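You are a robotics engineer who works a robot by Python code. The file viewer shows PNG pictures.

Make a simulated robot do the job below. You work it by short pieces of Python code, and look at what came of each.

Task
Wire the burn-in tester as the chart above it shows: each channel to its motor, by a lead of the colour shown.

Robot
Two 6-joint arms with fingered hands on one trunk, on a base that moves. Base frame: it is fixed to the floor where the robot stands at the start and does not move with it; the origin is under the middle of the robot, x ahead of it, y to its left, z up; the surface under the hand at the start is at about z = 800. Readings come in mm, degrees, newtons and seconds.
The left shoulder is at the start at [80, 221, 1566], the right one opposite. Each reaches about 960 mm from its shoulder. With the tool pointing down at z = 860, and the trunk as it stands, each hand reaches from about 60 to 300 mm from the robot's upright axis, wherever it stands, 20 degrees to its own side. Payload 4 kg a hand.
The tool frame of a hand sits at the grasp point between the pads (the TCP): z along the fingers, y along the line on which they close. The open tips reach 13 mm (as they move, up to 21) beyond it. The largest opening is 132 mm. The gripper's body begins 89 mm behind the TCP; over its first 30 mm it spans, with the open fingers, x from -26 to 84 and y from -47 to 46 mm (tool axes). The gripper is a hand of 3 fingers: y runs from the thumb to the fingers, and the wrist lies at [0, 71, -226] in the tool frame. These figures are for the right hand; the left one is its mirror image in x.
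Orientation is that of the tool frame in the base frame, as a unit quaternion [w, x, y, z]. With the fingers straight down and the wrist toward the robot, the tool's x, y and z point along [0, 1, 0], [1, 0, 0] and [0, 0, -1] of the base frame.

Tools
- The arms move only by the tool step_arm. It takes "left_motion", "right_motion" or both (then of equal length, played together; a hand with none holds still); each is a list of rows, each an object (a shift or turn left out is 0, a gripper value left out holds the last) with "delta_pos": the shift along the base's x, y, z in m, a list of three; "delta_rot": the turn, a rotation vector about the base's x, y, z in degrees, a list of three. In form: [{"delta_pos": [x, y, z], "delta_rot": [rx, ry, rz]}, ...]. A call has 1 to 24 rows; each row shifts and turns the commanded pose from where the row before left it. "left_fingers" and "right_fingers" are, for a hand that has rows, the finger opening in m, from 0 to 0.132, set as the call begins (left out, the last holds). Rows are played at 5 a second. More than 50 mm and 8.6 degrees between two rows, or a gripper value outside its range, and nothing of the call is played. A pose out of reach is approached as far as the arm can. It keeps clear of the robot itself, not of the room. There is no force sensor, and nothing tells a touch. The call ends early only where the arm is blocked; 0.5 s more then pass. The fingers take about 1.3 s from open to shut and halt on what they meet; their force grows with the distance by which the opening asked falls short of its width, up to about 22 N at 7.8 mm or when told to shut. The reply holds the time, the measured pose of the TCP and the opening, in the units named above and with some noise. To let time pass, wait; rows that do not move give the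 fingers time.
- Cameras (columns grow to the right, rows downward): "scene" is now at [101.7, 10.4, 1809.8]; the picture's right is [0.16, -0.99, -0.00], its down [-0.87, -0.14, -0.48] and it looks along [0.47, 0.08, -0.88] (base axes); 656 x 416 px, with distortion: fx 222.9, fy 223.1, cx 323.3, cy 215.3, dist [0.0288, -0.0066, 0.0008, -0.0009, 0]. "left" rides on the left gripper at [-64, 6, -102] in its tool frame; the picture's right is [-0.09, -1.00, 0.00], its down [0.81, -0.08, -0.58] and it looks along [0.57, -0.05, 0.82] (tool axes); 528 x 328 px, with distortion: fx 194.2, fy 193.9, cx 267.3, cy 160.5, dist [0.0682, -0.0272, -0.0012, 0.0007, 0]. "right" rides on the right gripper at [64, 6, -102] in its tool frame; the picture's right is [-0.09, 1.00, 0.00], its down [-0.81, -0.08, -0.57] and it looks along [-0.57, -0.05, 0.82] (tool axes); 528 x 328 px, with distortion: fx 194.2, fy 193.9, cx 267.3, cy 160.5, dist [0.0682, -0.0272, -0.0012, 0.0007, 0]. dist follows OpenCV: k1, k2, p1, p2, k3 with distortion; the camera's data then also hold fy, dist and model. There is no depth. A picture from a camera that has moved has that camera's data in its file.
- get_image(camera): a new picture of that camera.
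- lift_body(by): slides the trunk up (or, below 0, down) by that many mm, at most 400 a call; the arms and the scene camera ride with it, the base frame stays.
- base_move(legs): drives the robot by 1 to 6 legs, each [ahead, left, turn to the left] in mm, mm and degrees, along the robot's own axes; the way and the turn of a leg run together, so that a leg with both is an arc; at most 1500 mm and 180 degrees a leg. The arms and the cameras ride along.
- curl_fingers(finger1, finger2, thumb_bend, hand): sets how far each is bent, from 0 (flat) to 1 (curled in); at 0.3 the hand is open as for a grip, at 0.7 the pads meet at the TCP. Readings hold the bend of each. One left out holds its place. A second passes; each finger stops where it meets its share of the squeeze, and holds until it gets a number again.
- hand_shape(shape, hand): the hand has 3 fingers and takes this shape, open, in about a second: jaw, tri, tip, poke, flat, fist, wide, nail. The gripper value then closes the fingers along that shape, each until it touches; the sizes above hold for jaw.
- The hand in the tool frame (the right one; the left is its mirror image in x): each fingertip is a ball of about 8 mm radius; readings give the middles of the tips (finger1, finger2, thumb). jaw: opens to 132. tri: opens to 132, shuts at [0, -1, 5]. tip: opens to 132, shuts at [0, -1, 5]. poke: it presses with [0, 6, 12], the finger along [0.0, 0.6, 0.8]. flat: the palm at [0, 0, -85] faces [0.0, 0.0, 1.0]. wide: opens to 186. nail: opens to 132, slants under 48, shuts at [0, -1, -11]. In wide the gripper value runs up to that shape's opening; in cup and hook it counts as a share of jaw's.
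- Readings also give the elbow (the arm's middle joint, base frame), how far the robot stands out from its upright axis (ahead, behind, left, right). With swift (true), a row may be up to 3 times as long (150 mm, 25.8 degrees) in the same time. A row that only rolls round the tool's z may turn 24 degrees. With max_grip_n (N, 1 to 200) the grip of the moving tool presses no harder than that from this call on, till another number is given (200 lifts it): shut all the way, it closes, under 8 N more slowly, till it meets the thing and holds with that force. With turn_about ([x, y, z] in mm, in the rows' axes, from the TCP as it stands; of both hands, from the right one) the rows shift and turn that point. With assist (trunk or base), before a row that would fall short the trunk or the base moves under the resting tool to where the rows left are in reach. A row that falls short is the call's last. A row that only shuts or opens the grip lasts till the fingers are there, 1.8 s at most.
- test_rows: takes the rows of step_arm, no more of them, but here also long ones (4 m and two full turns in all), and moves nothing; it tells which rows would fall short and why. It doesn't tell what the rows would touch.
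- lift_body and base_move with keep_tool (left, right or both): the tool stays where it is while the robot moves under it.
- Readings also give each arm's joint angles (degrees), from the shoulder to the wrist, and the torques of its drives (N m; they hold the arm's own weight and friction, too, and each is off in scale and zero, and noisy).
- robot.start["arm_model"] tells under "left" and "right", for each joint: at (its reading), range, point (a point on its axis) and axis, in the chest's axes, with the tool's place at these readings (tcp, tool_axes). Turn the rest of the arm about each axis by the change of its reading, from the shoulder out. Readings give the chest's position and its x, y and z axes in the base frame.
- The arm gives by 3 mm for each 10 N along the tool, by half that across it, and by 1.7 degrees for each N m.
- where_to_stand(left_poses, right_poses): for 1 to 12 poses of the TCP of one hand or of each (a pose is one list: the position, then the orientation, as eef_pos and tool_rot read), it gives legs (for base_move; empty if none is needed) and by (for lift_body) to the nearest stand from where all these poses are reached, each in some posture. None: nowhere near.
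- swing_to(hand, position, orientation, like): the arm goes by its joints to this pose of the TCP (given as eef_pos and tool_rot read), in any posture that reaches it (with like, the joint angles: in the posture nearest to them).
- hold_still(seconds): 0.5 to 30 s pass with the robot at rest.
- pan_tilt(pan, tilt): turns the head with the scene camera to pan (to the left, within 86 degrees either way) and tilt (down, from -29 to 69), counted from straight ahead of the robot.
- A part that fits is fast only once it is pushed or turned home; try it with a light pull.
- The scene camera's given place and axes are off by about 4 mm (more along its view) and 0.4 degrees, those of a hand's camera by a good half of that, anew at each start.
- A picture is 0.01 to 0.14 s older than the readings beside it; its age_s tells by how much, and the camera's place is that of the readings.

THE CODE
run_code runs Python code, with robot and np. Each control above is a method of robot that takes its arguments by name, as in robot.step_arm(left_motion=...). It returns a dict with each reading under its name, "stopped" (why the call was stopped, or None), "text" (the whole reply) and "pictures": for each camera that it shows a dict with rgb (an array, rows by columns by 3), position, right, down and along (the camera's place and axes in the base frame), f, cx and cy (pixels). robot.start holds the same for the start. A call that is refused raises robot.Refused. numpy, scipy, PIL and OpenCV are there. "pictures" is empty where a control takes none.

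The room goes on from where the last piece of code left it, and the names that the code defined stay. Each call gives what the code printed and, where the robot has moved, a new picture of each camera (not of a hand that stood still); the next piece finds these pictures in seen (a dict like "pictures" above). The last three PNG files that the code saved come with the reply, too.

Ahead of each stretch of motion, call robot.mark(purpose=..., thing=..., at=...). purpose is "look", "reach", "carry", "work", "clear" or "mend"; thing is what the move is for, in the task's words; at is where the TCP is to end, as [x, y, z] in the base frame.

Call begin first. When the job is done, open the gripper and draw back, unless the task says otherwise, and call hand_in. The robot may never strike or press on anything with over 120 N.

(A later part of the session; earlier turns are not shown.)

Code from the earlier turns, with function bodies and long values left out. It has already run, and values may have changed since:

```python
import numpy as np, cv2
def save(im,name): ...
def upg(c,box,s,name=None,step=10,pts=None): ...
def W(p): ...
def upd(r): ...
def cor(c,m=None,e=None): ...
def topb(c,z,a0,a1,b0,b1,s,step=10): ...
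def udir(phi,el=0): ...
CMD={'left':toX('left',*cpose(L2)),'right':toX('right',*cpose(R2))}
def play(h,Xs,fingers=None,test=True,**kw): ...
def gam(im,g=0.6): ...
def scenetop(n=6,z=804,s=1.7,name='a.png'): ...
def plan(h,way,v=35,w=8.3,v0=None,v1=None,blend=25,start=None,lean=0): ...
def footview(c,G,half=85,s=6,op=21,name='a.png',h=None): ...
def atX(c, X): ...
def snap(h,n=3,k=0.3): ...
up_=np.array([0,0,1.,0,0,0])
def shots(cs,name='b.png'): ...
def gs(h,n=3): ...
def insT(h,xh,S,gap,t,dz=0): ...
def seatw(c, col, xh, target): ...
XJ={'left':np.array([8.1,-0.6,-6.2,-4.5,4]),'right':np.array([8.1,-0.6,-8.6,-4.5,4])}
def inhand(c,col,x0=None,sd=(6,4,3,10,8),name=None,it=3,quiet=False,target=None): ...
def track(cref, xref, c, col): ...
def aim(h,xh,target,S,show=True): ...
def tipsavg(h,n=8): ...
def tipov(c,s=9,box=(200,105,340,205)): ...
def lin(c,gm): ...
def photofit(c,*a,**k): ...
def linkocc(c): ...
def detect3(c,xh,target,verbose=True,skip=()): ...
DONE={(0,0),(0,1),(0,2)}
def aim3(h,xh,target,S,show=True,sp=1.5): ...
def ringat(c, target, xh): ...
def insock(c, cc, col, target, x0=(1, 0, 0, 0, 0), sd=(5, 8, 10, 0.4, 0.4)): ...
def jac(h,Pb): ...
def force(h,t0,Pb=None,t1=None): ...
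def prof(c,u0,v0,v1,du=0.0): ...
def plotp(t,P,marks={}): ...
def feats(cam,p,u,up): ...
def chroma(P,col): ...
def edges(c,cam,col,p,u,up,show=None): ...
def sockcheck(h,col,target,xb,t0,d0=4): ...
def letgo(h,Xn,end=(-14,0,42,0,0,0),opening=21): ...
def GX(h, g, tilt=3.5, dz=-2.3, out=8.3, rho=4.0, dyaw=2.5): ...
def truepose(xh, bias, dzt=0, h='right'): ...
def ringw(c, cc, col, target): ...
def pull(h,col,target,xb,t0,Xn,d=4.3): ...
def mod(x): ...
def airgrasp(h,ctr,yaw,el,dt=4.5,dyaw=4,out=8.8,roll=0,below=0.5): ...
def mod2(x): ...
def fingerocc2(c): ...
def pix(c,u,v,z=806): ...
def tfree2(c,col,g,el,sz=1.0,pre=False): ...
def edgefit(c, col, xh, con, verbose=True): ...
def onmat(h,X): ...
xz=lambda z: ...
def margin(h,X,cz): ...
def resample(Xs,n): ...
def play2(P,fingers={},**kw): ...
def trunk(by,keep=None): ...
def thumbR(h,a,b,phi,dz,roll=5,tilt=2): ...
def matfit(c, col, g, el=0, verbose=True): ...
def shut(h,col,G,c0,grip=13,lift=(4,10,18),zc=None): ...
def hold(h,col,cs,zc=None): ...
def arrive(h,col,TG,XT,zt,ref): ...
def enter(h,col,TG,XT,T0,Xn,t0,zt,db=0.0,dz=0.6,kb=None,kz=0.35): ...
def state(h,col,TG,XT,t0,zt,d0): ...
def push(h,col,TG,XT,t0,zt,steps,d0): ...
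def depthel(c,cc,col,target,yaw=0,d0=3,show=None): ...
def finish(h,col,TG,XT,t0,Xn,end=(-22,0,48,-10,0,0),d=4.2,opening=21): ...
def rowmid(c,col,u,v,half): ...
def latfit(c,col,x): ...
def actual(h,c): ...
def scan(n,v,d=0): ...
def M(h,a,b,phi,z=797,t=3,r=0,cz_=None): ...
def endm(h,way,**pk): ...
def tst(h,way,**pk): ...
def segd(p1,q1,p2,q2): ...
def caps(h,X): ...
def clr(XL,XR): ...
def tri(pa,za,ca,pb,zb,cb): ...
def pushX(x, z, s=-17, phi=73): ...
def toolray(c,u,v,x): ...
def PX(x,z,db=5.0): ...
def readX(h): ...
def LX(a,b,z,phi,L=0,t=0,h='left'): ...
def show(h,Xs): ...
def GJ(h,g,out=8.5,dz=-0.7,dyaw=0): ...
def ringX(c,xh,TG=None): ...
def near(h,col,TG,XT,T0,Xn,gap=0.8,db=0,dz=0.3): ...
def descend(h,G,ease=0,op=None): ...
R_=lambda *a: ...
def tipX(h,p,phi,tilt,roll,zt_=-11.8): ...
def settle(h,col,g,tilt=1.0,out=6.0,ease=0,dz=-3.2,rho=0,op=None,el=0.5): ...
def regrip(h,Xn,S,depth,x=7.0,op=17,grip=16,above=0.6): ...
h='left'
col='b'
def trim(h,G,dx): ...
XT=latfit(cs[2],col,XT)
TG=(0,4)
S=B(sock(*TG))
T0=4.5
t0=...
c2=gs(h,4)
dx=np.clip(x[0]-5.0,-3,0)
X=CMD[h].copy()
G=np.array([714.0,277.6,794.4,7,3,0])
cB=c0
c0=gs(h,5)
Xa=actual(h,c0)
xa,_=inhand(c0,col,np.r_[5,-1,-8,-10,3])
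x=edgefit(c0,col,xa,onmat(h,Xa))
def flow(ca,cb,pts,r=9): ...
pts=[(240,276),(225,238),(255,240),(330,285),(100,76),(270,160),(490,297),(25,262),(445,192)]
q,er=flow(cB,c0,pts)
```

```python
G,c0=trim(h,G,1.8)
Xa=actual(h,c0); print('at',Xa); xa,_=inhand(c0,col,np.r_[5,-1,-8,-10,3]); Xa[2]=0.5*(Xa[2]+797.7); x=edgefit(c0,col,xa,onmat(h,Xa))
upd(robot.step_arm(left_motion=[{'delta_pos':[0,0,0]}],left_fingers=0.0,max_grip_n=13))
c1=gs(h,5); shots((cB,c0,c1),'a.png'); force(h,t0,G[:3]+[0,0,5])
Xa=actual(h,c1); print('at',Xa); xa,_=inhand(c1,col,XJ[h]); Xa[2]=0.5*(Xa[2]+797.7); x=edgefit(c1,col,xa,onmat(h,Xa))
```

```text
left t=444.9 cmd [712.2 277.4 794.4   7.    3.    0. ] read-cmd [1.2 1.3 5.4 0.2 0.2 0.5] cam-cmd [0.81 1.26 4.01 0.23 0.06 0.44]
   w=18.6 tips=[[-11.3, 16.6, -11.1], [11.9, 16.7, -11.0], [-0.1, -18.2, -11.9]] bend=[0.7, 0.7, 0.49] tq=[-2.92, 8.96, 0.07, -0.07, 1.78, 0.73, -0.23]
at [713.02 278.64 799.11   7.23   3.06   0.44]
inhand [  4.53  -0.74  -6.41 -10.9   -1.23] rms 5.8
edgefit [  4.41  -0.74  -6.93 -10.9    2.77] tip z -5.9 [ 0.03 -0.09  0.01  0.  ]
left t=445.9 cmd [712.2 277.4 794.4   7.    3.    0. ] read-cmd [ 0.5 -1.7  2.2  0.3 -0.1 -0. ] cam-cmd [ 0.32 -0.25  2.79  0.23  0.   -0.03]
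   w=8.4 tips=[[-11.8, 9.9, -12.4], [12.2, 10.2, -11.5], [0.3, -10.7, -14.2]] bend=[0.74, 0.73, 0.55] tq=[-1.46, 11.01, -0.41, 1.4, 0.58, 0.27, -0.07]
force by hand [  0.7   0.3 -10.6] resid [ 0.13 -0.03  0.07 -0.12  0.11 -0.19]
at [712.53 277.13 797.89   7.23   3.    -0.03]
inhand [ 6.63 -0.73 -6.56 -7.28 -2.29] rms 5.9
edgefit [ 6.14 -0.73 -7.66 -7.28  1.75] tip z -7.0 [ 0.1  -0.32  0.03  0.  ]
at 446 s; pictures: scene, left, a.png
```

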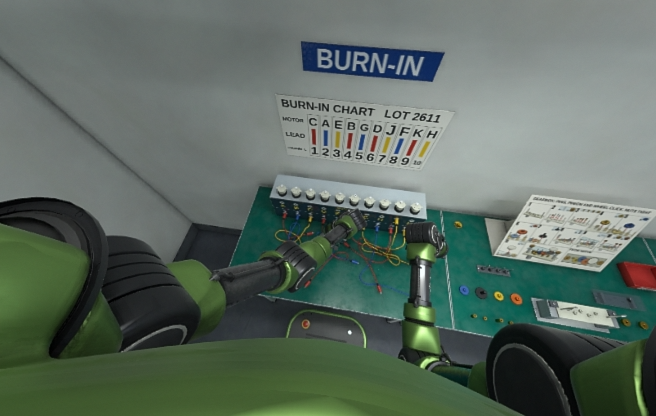

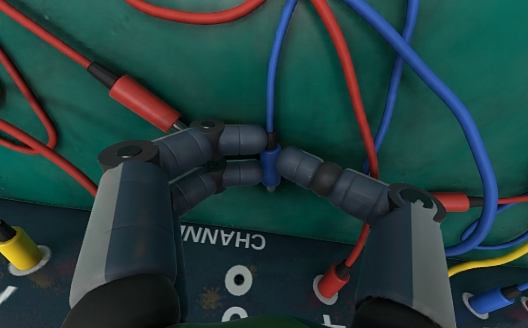

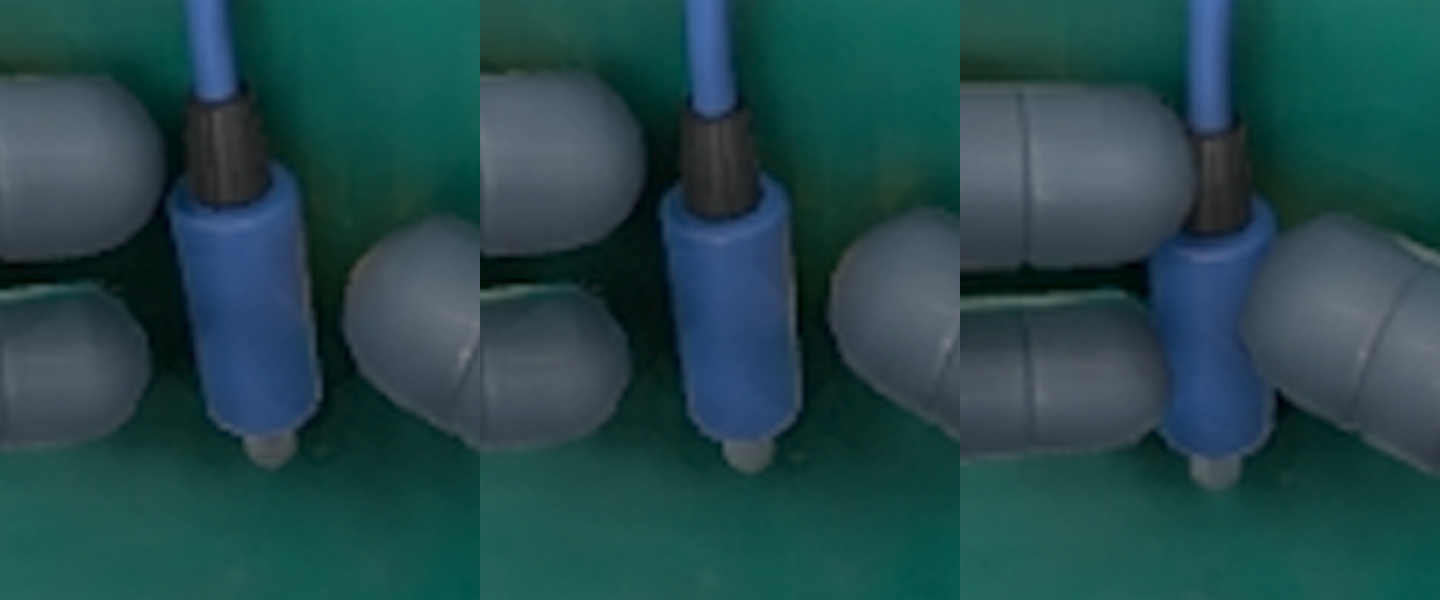

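```python
robot.mark(purpose='carry',thing='blue lead to channel 5',at=W(insT(h,XT,S,5,T0,0.4)[:3]).round().tolist())
play(h,[G,G+up_*4,G+[0,0,10,-1,0,0],G+[1,0,20,-3,0.5,0]],test=False)
c2=gs(h,5); shots((c0,c1,c2)); XT,zt,cs=hold(h,col,(c0,c1,c2)); XT=latfit(cs[2],col,XT); print(XT,zt)
```

```text
left t=447.0 cmd [713.2 277.4 814.4   4.    3.5   0. ] read-cmd [-1.4 -0.5 -1.8 -0.1 -0.1 -0.1] cam-cmd [-1.2  -0.36  0.25  0.03 -0.2  -0.07]
   w=7.7 tips=[[-11.7, 9.9, -11.3], [12.2, 10.2, -11.5], [0.3, -10.7, -14.2]] bend=[0.74, 0.73, 0.55] tq=[-0.96, 13.6, 0.54, 4.2, -0.23, -0.2, -0.15]
height read 797.9
inhand [ 6.63 -0.73 -6.56 -7.28 -2.29] rms 5.9
inhand [ 6.57 -0.66 -5.94 -5.65 -2.56] rms 5.0
edgefit [ 6.14 -0.73 -7.66 -7.28  1.75] tip z -7.0 [ 0.1  -0.32  0.03  0.  ]
edgefit [ 5.56 -0.66 -8.03 -5.65  1.18] tip z -7.6 [ 0.02 -0.06  0.01 -0.  ]
latfit [ 5.56 -0.14 -8.03 -5.07  1.18] widths 9.9 17.8
[ 5.56 -0.14 -8.03 -5.07  1.18] -8.148412435499704
at 447 s; pictures: scene, left, b.png
```

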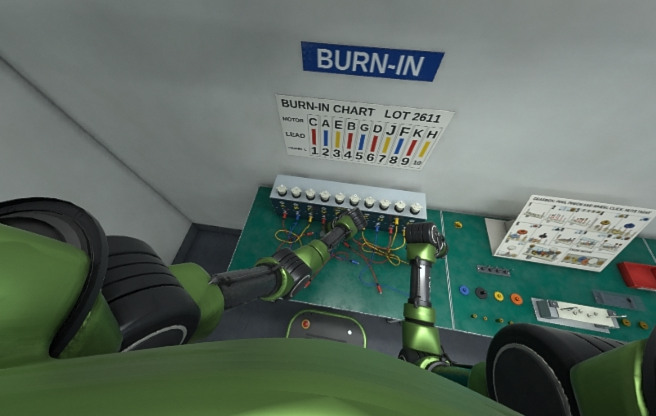

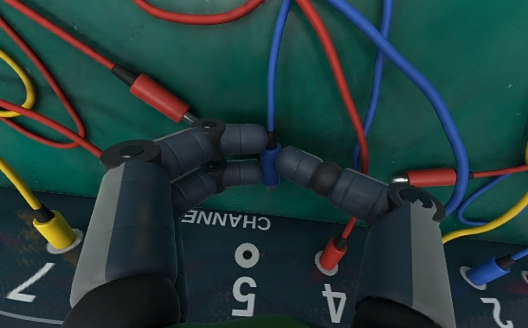

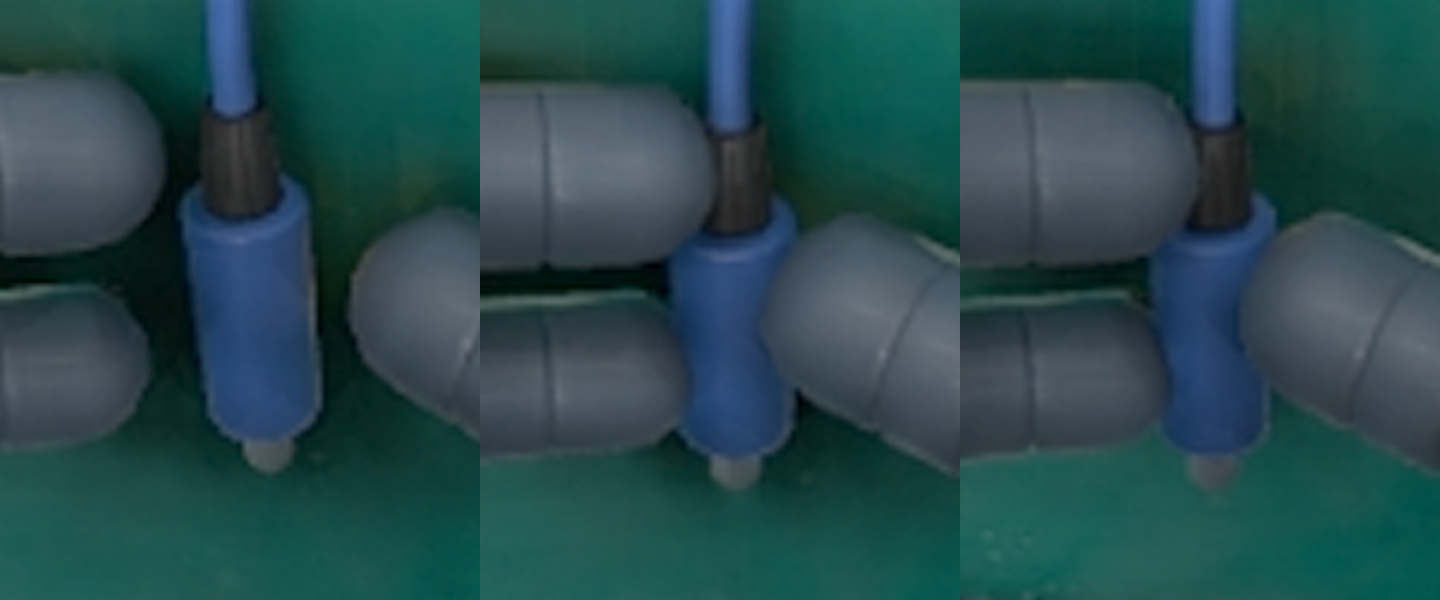

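```python
XT[0]=5.8; XT[2]=-7.8; zt=-7.9
F=insT(h,XT,S,5,T0,0.6); X=CMD[h].copy()
P=plan(h,[F+[-32,2,0.5,2,0,0],F],v=18,v1=5,blend=12); show(h,P); play(h,P)
c,Xn,xe,t0=arrive(h,col,TG,XT,zt,cs[2])
```

```text
5 rows, margins [22, 22, 24, 26, 27, 29] err 0.0
left t=448.5 cmd [762.9 274.1 830.7  -5.    4.5   0. ] read-cmd [-2.2  1.3 -0.4 -0.1 -0.  -0.2] cam-cmd [-0.76  0.37 -0.73 -0.08  0.12 -0.13]
   w=7.6 tips=[[-11.7, 9.9, -11.3], [12.2, 10.2, -11.5], [0.3, -10.7, -14.2]] bend=[0.74, 0.73, 0.55] tq=[-0.6, 16.36, 0.01, 4.21, -0.25, -0.11, -0.18]
rings [(0, 5)] actual-cmd [-0.42  0.25 -0.34 -0.08  0.13 -0.13] tip [-5.44  0.22  0.32] [0.04 3.42]
edgefit [ 5.64 -0.14 -7.83 -5.07  0.76] tip z -7.6 [ 0.05 -0.16  0.01 -0.  ]
at 448 s; pictures: scene, left, b.png, a.png
```

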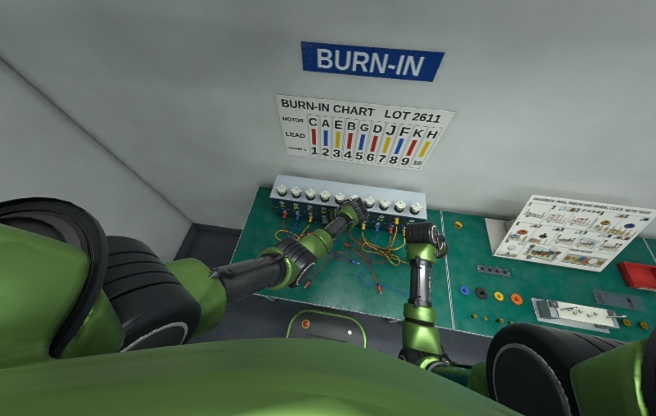

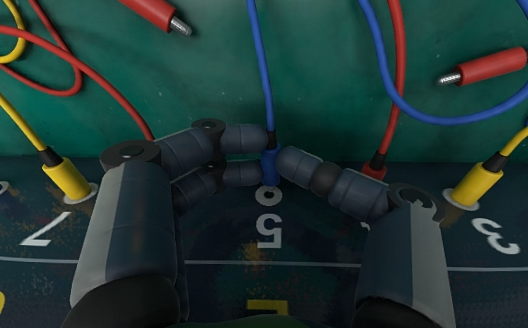

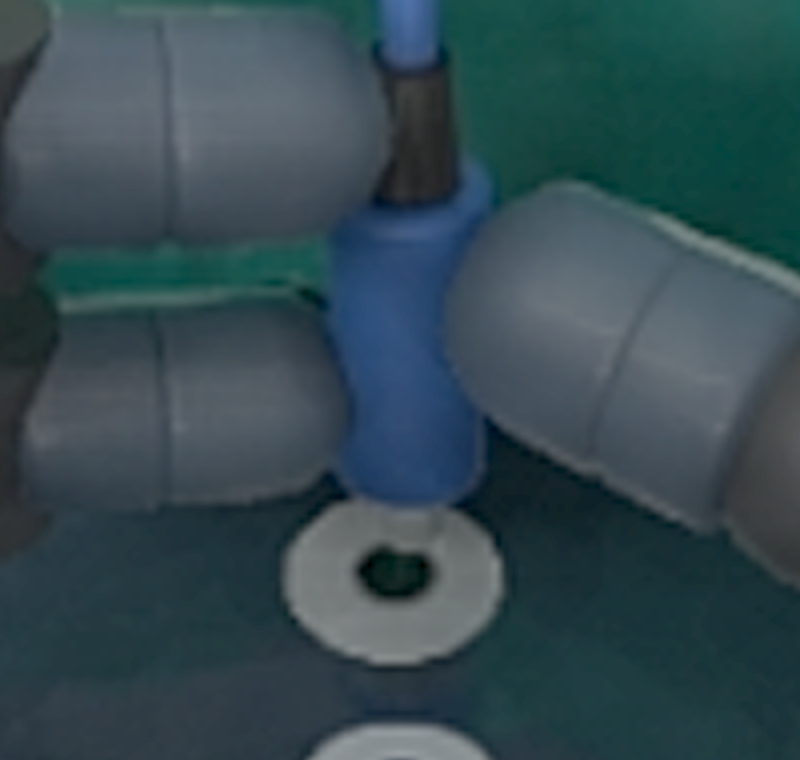

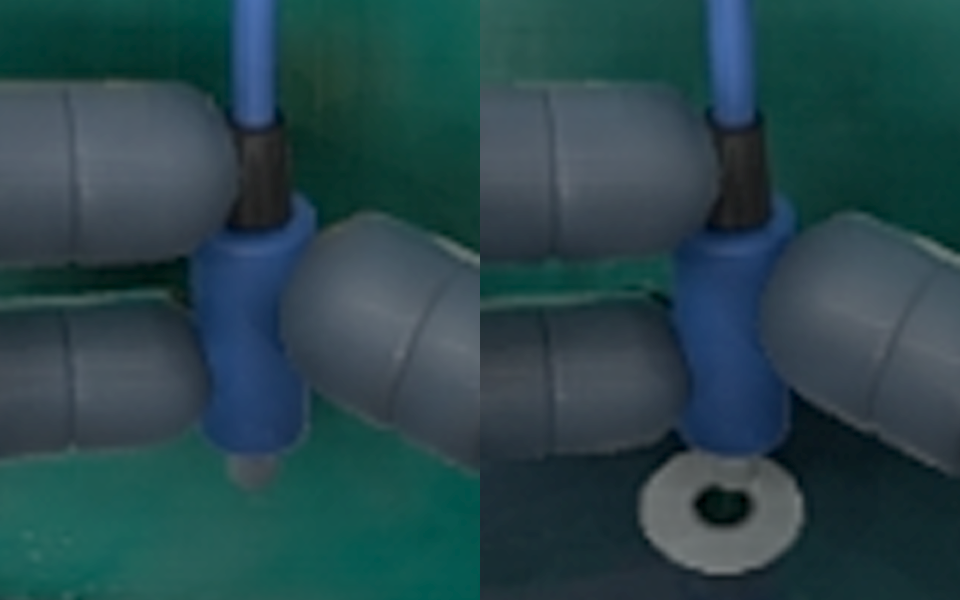

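```python
XT[1]-=0.7; XT[0]=5.65; XT[4]=0.9
c,Xn=near(h,col,TG,XT,3.5,Xn,gap=1,db=0,dz=0.6)
```

```text
left t=449.2 cmd [766.8 273.4 831.1  -5.    3.5   0. ] read-cmd [-0.5 -0.6 -1.7 -0.1 -0.1  0. ] cam-cmd [ 0.92 -0.72 -1.23 -0.1  -0.07  0.22]
   w=7.2 tips=[[-11.7, 9.9, -11.3], [12.2, 10.2, -11.5], [0.3, -10.7, -14.2]] bend=[0.73, 0.73, 0.55] tq=[-1.78, 17.26, -0.08, 3.53, -0.16, 0.02, 0.0]
rings [(0, 5)] actual-cmd [ 1.21 -0.45 -0.91 -0.1  -0.06  0.22] tip [ 0.22 -0.53 -0.33] [0.01 2.54]
at 449 s; pictures: scene, left, b.png
```

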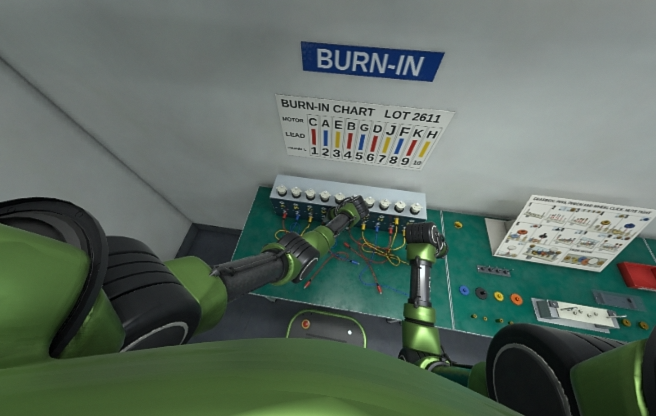

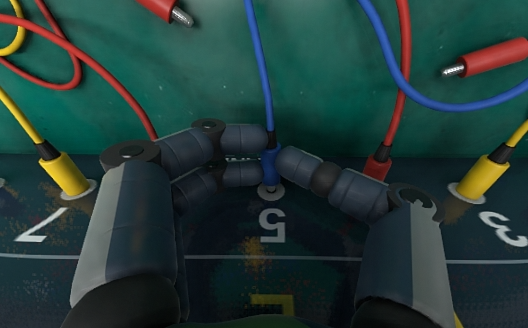

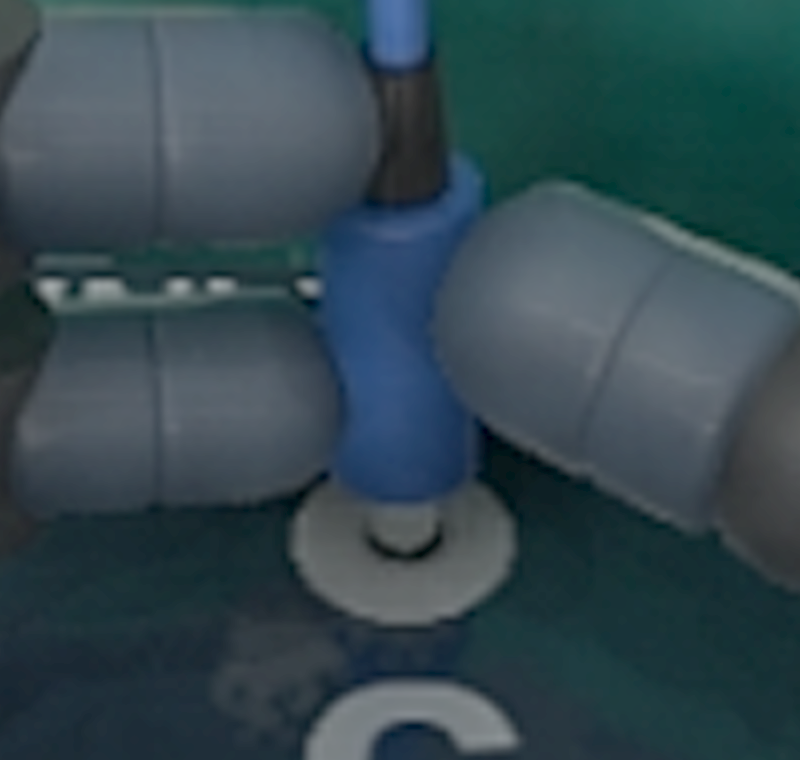

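```python
c,Xn,x=push(h,col,TG,XT,t0,zt,[(0.6,0.1,0.8),(2.6,0.15,1.1)],2)
```

```text
left t=450.2 cmd [769.4 273.5 832.2  -5.    3.5   0. ] read-cmd [-2.8 -0.5 -0.6  0.   0.   0.1] cam-cmd [-1.57  0.02 -0.25  0.06 -0.08  0.16]
   w=7.2 tips=[[-11.7, 9.9, -11.3], [12.2, 10.2, -11.5], [0.3, -10.7, -14.2]] bend=[0.73, 0.74, 0.55] tq=[-0.21, 17.98, -0.27, 4.99, -0.51, 0.35, 0.14]
rings [(0, 5)] actual [768.3 272.8 832.4  -4.9   3.4   0.1] -cmd [-1.1 -0.8  0.2  0.1 -0.1  0.1]
force by hand [ 2.9 -0.1 -0.3] resid [ 0.08 -0.04  0.07 -0.05  0.05 -0.09]
edges: depth 2.2 el 5.2 resid [ 0.06 -0.17  0.  ] front only 1.1
tip [ 0.53 -0.63  1.91] [0.16 2.53]
edgefit [ 5.05 -0.84 -7.74 -5.07  1.86] tip z -7.1 [ 0.03 -0.11  0.01 -0.  ]
at 450 s; pictures: scene, b.png
```

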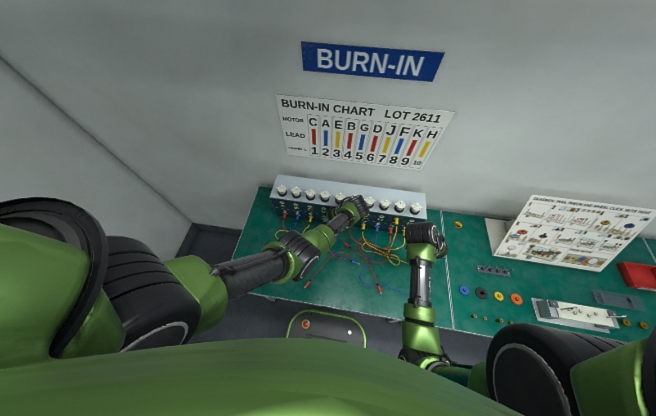

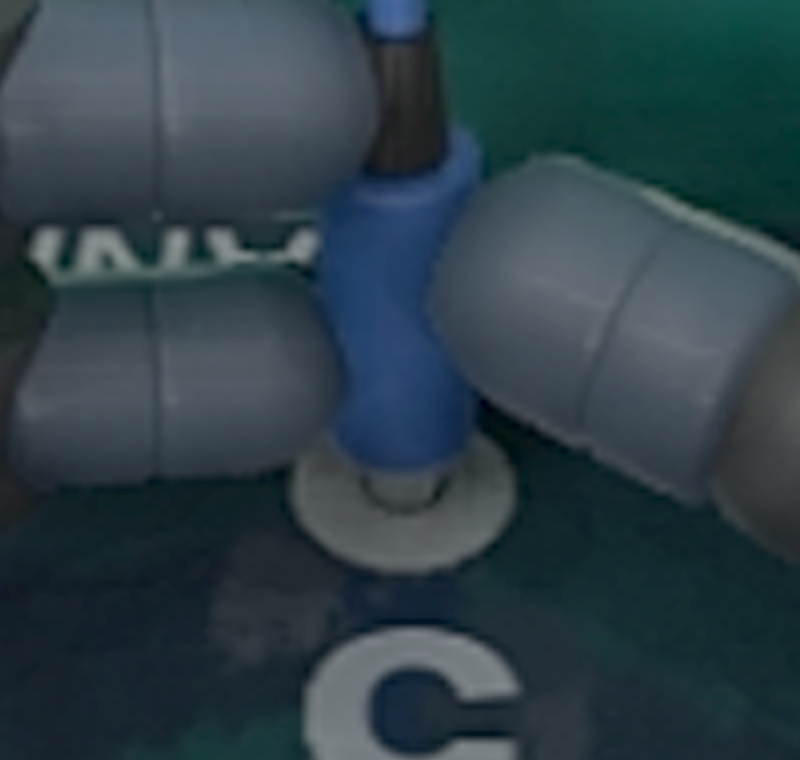

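```python
c,Xn,x=push(h,col,TG,XT,t0,zt,[(1.7,0,-0.1,0,0.2),(3.4,0,-0.1,0,0.4)],4)
```

```text
left t=451.0 cmd [772.8 273.5 832.1  -5.    3.9   0. ] read-cmd [-2.3 -0.7 -0.4 -0.1  0.  -0.2] cam-cmd [-2.26 -0.19 -0.19 -0.03 -0.01 -0.01]
   w=7.3 tips=[[-11.7, 9.9, -11.3], [12.2, 10.2, -11.5], [0.3, -10.7, -14.2]] bend=[0.73, 0.74, 0.55] tq=[0.62, 19.6, -0.14, 6.44, -0.67, 0.91, 0.45]
rings [(0, 5)] actual [770.6 272.8 831.9  -5.    3.9  -0. ] -cmd [-2.2 -0.8 -0.1 -0.  -0.  -0. ]
force by hand [ 6.  -0.7 -0.6] resid [-0.43  0.19 -0.37 -0.18  0.09 -0.15]
edges: depth 3.2 el 3.8 resid [ 0.07 -0.21  0.01] front only 2.4
tip [ 2.74 -0.61  1.64] [0.08 2.98]
edgefit [ 4.67 -0.84 -7.69 -5.07  2.53] tip z -6.8 [ 0.05 -0.15  0.01 -0.  ]
at 451 s; pictures: scene, b.png
```

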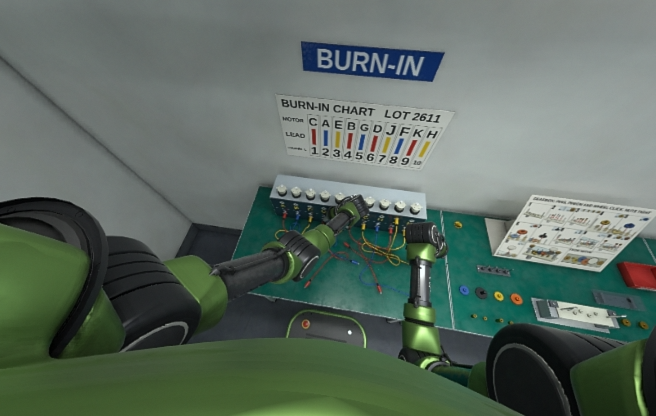

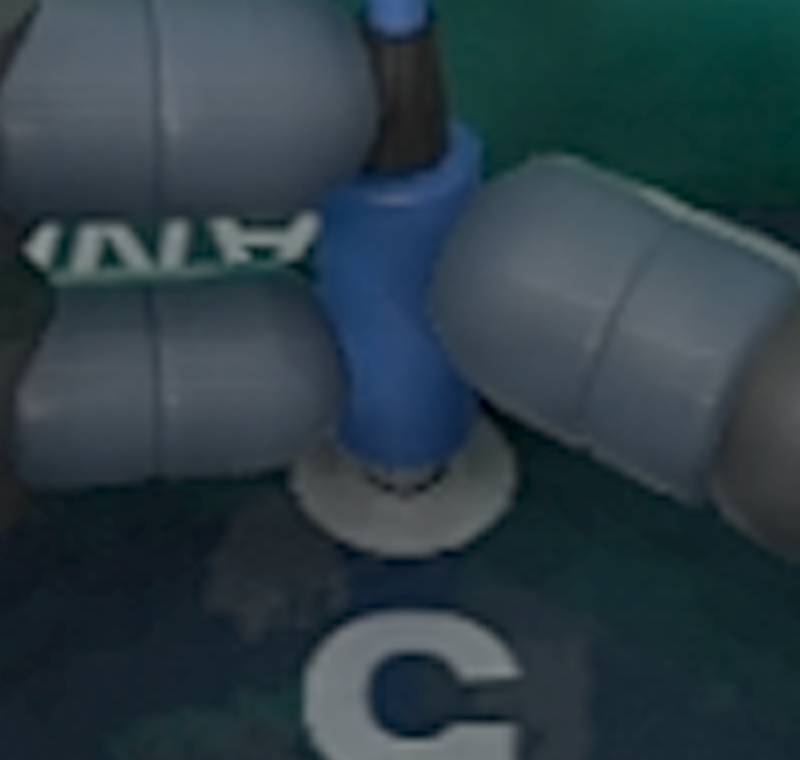

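```python
c,Xn,x=push(h,col,TG,XT,t0,zt,[(2,0,-0.5,0,0.3),(4.2,0,-0.7,0,0.6)],6)
```

```text
left t=452.0 cmd [777.  273.5 831.4  -5.    4.5   0. ] read-cmd [-2.3 -1.1 -0.4  0.  -0.2 -0. ] cam-cmd [ 0.59 -0.79 -0.09 -0.   -0.23  0.2 ]
   w=7.3 tips=[[-11.7, 9.9, -11.3], [12.2, 10.2, -11.5], [0.3, -10.7, -14.2]] bend=[0.74, 0.74, 0.55] tq=[0.35, 20.39, -0.16, 6.24, -0.92, 1.05, 0.47]
rings [(0, 5)] actual [776.7 273.2 830.4  -5.    4.3   0.2] -cmd [-0.3 -0.3 -1.   0.  -0.2  0.2]
force by hand [ 6.8 -0.5 -0.6] resid [ 0.07 -0.14  0.1  -0.06  0.06 -0.09]
edges: depth 6.8 el 1.2 resid [ 0.04 -0.12  0.01] front only 6.7
tip [ 8.75 -0.21  0.27] [0.11 3.36]
edgefit [ 4.45 -0.84 -7.73 -5.07  2.27] tip z -6.9 [ 0.06 -0.19  0.02 -0.  ]
at 453 s; pictures: scene, left, b.png
```

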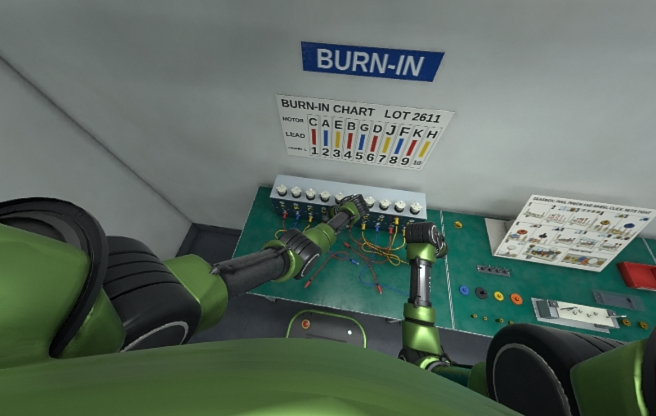

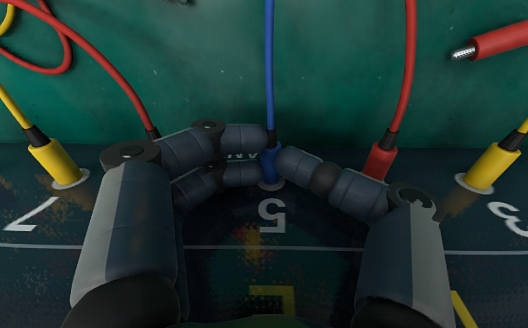

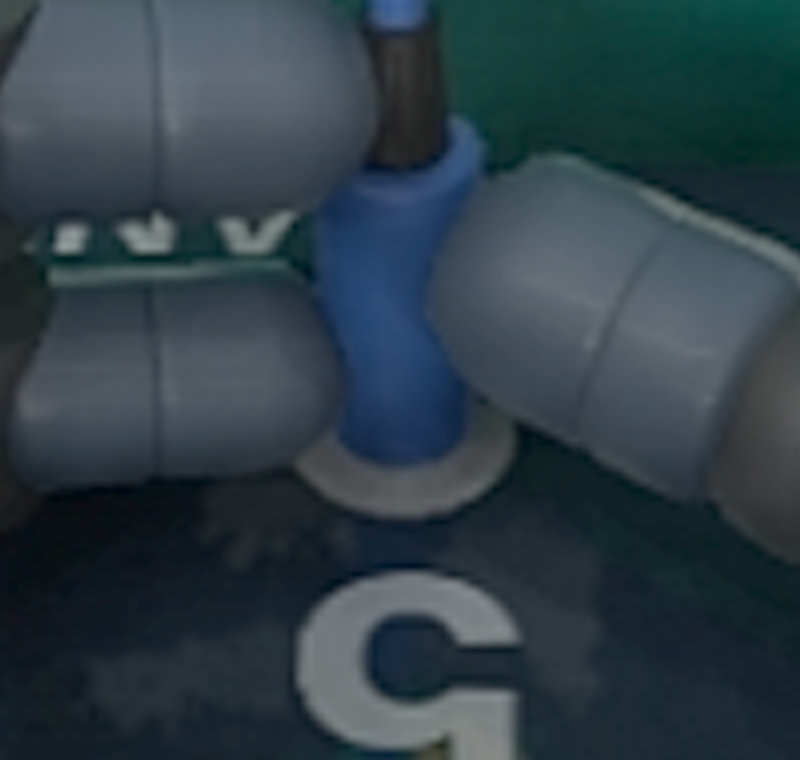

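```python
c,Xn,x=push(h,col,TG,XT,t0,zt,[(1.6,0,0.1,0,0.3),(3.2,0,0.1,0,0.6)],8); seatw(c,col,XT+[-1.2,0,0,0,0],TG)
```

```text
left t=453.4 cmd [780.2 273.5 831.5  -5.    5.1   0. ] read-cmd [-3.7 -1.3  0.3  0.  -0.3 -0.1] cam-cmd [-2.79 -0.48 -0.53 -0.02 -0.27 -0.09]
   w=7.3 tips=[[-11.7, 9.9, -11.3], [12.2, 10.2, -11.5], [0.3, -10.7, -14.2]] bend=[0.74, 0.74, 0.55] tq=[1.39, 23.01, 0.4, 6.38, -1.3, 1.68, 0.72]
rings [(0, 5)] actual [777.5 273.3 831.   -5.    4.8  -0.1] -cmd [-2.7 -0.3 -0.5 -0.  -0.3 -0.1]
force by hand [10.7 -0.2 -2.5] resid [-0.1  -1.55  0.59 -0.05  0.04 -0.05]
edges: depth 8.2 el 2.5 resid [ 0.01 -0.05  0.  ] front only 7.9
tip [ 9.46 -0.09  1.12] [0.1 3.9]
edgefit [ 4.28 -0.84 -7.72 -5.07  2.35] tip z -6.9 [ 0.   -0.01  0.   -0.  ]
ring shows 4.19 mm
at 453 s; pictures: scene, b.png
```

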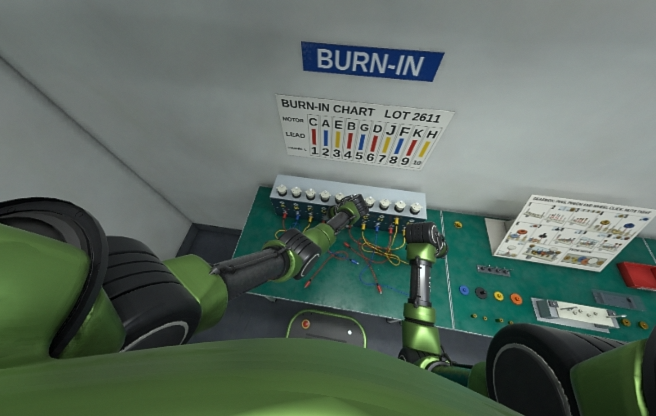

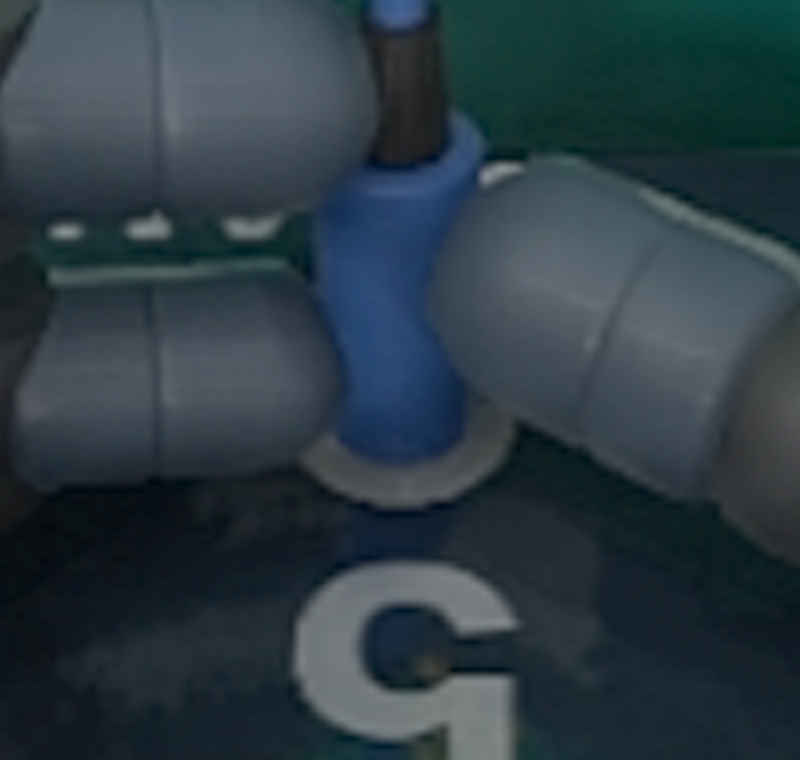

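```python
XT[0]=4.4
c,Xn2,x=pull(h,col,TG,XT,t0,Xn,d=3.2); seatw(c,col,XT,TG)
```

```text
left t=454.1 cmd [774.3 273.3 830.2  -5.    5.1   0. ] read-cmd [ 0.6 -0.   0.4  0.  -0.1 -0.3] cam-cmd [ 1.9   1.06 -0.06  0.11 -0.1  -0.17]
   w=7.3 tips=[[-11.7, 9.9, -11.3], [12.2, 10.2, -11.5], [0.3, -10.7, -14.2]] bend=[0.74, 0.74, 0.55] tq=[-2.22, 14.89, -0.2, 4.09, 0.28, -0.11, -0.19]
rings [(0, 5)] actual [776.9 273.1 830.8  -4.9   5.   -0.2] -cmd [ 2.6 -0.2  0.6  0.1 -0.1 -0.2]
force by hand [-1.3 -1.8 -0.5] resid [ 0.45  1.03 -0.14 -0.03  0.07 -0.13]
edges: depth 8.1 el 2.5 resid [ 0.04 -0.13  0.01] front only 7.9
ring shows 4.21 mm
at 454 s; pictures: scene, b.png
```

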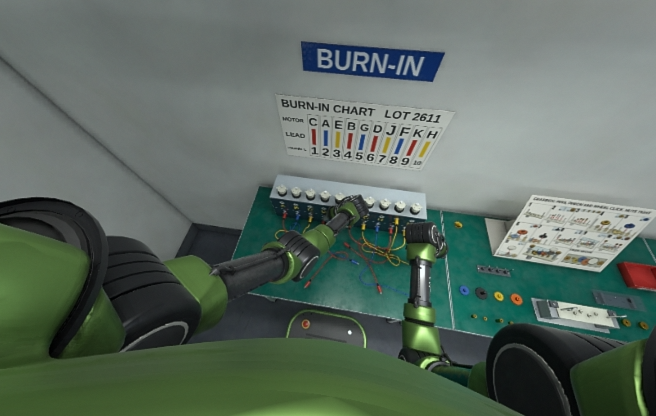

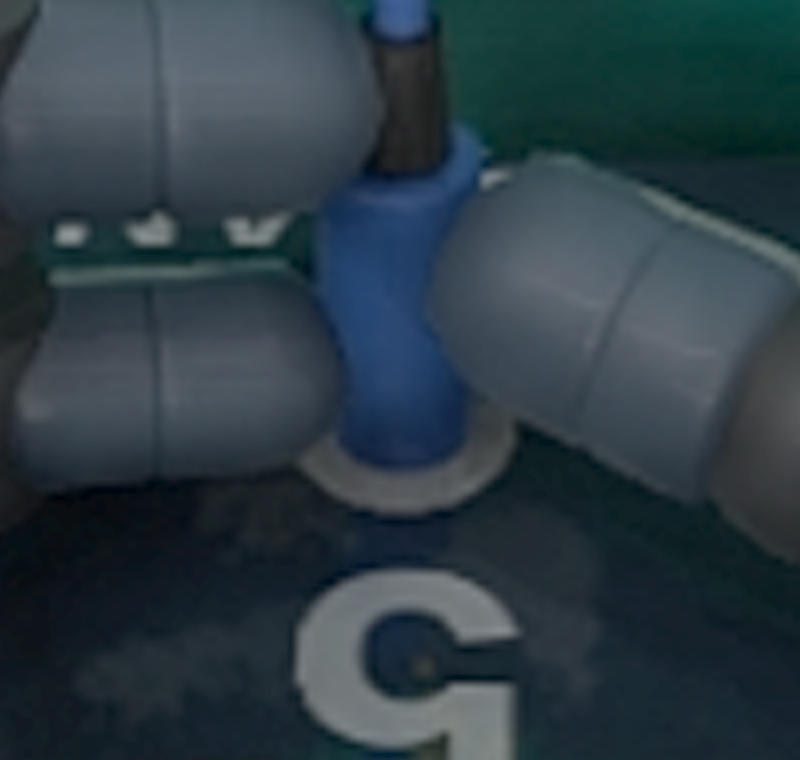

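```python
DONE.add(TG)
letgo(h,Xn2,(-45,22,62,0,6,0),21)
cl=snap(h,5); save(gam(topb(cor(cl),803,560,800,150,520,3.5,step=20),0.75),'b.png'); cs_=scenetop()
```

```text
left t=455.9 cmd [731.4 295.3 892.8  -5.   11.1   0. ] read-cmd [-2.  -0.7 -1.3 -0.1  0.1 -0.3] cam-cmd [-0.12 -1.76  0.19 -0.1  -0.13 -0.2 ]
   w=21.4 tips=[[-11.7, 17.3, -10.7], [12.0, 19.2, -11.5], [-0.1, -20.3, -12.0]] bend=[0.69, 0.69, 0.48] tq=[-0.49, 11.62, -0.37, 4.79, -0.29, -0.08, -0.13]
at 456 s; pictures: scene, left, b.png, a.png
```

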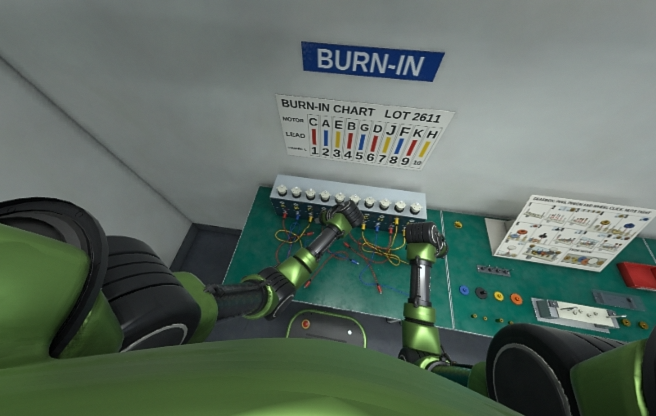

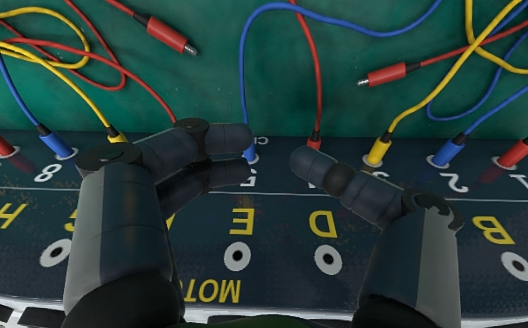

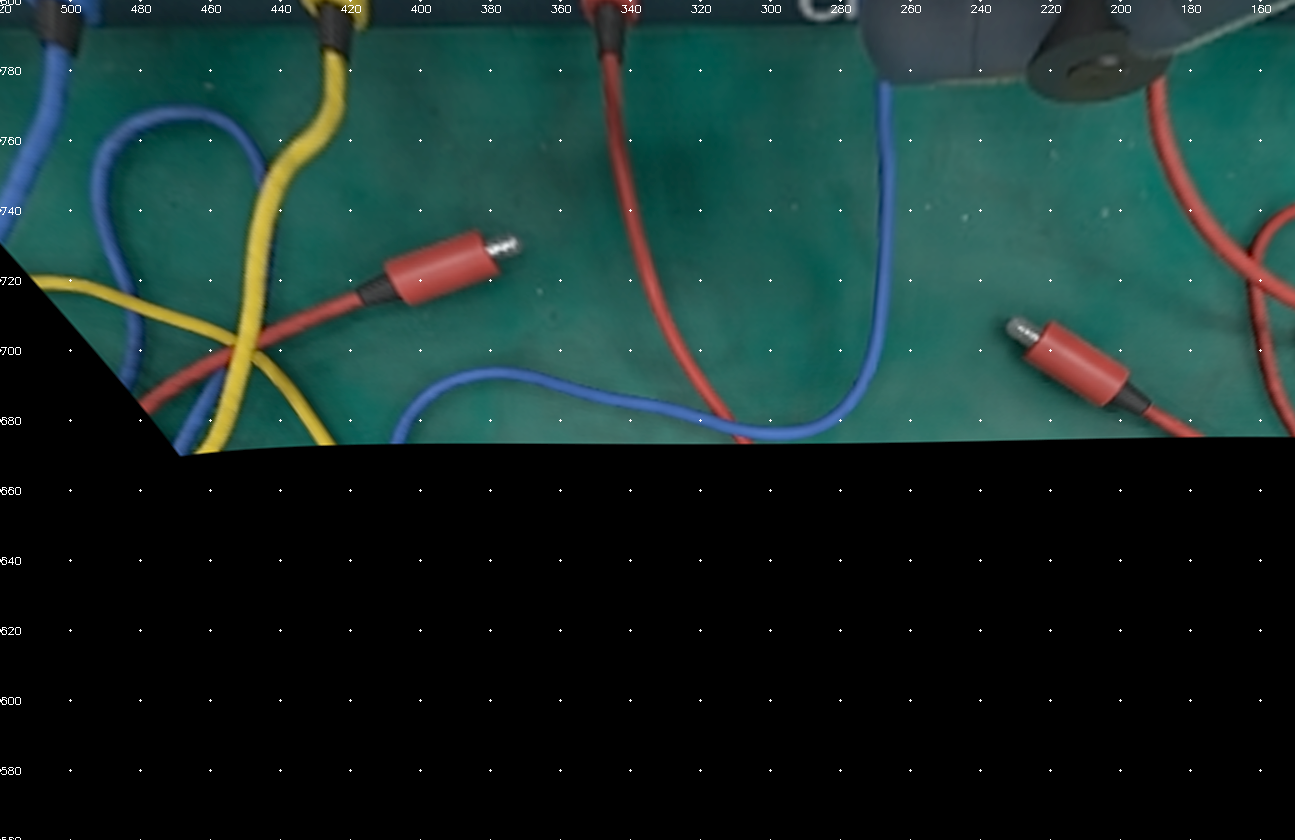

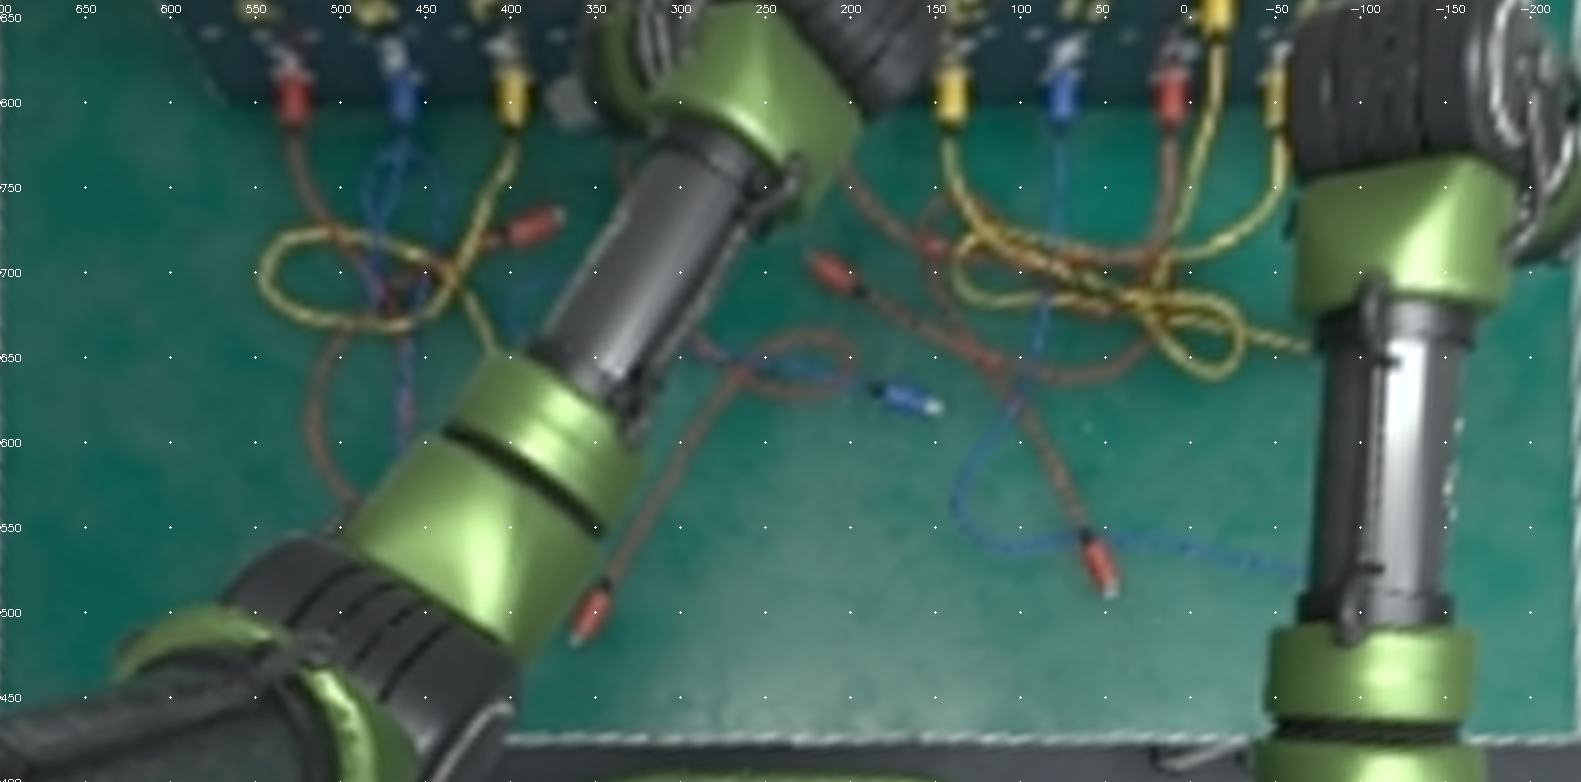

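```python
h='left'; col='r'
g,im=matfit(cl,col,[723,392,-70],0.5); save(im,'a.png')
for ph in (-55,-60,-65,-70): print(ph,M('left',720,397,ph))
H=np.array([706,390,850,-60,1,0.])
P=plan(h,[[712,350,880,-30,7,0],H],v=30); show(h,P)
```

```text
on mat [721.53 390.69 -64.51  -9.16   0.61] z 807.9 rms 13.1
matfit [723.   387.61 -64.51 807.42  -9.21] [-0.11  0.38 -0.04]
-55 61(e 71)
-60 55(e 72)
-65 49(e 73)
-70 41(e 73)
7 rows, margins [18, 23, 28, 34, 40, 46, 52, 50] err 0.0
at 456 s; pictures: a.png
```

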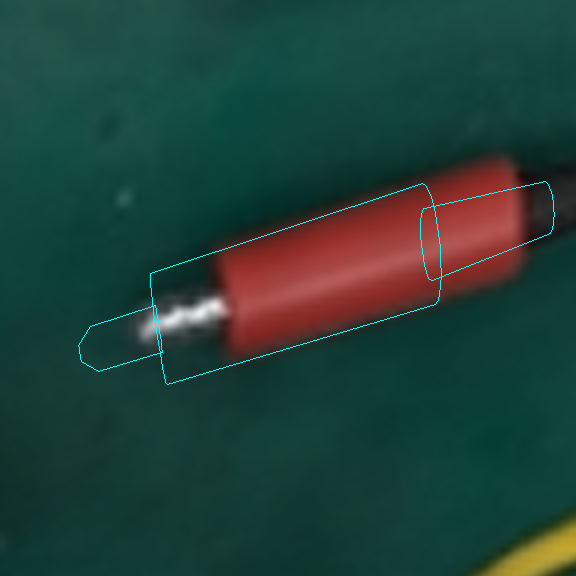

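```python
G=GX(h,[723.5,393,-62],tilt=1,rho=0,dyaw=3,out=5,dz=-3.2)
robot.mark(purpose='reach',thing='free plug of the red lead in channel 1',at=W(G[:3]).round().tolist())
H=G+np.r_[udir(G[3]-90)[:2]*10,50,0,0,0]
P=plan(h,[[714,350,880,-32,7,0],H],v=30); show(h,P); play(h,P,fingers=20)
c=snap(h,5); g,im=matfit(c,col,[723.5,393,-70],0.5); save(im,'b.png'); footview(c,G,70,7,op=20);
```

```text
8 rows, margins [18, 23, 28, 34, 39, 45, 51, 53, 44] err 0.0
left t=458.1 cmd [711.9 392.9 843.8 -65.    1.    0. ] read-cmd [ 0.8  1.3 -1.   0.1 -0.  -0. ] cam-cmd [ 1.86  0.25 -0.49  0.2   0.07  0.07]
   w=20.2 tips=[[-11.7, 17.3, -10.7], [11.7, 18.3, -11.3], [0.2, -19.3, -11.9]] bend=[0.69, 0.7, 0.48] tq=[-0.62, 7.06, -0.09, 5.21, -0.04, 0.48, -0.22]
on mat [721.64 389.93 -65.87  -4.62  -0.11] z 806.3 rms 15.3
matfit [721.77 389.65 -65.87 807.87 -11.51] [-0.04  0.13 -0.01]
at 458 s; pictures: scene, left, b.png, a.png
```

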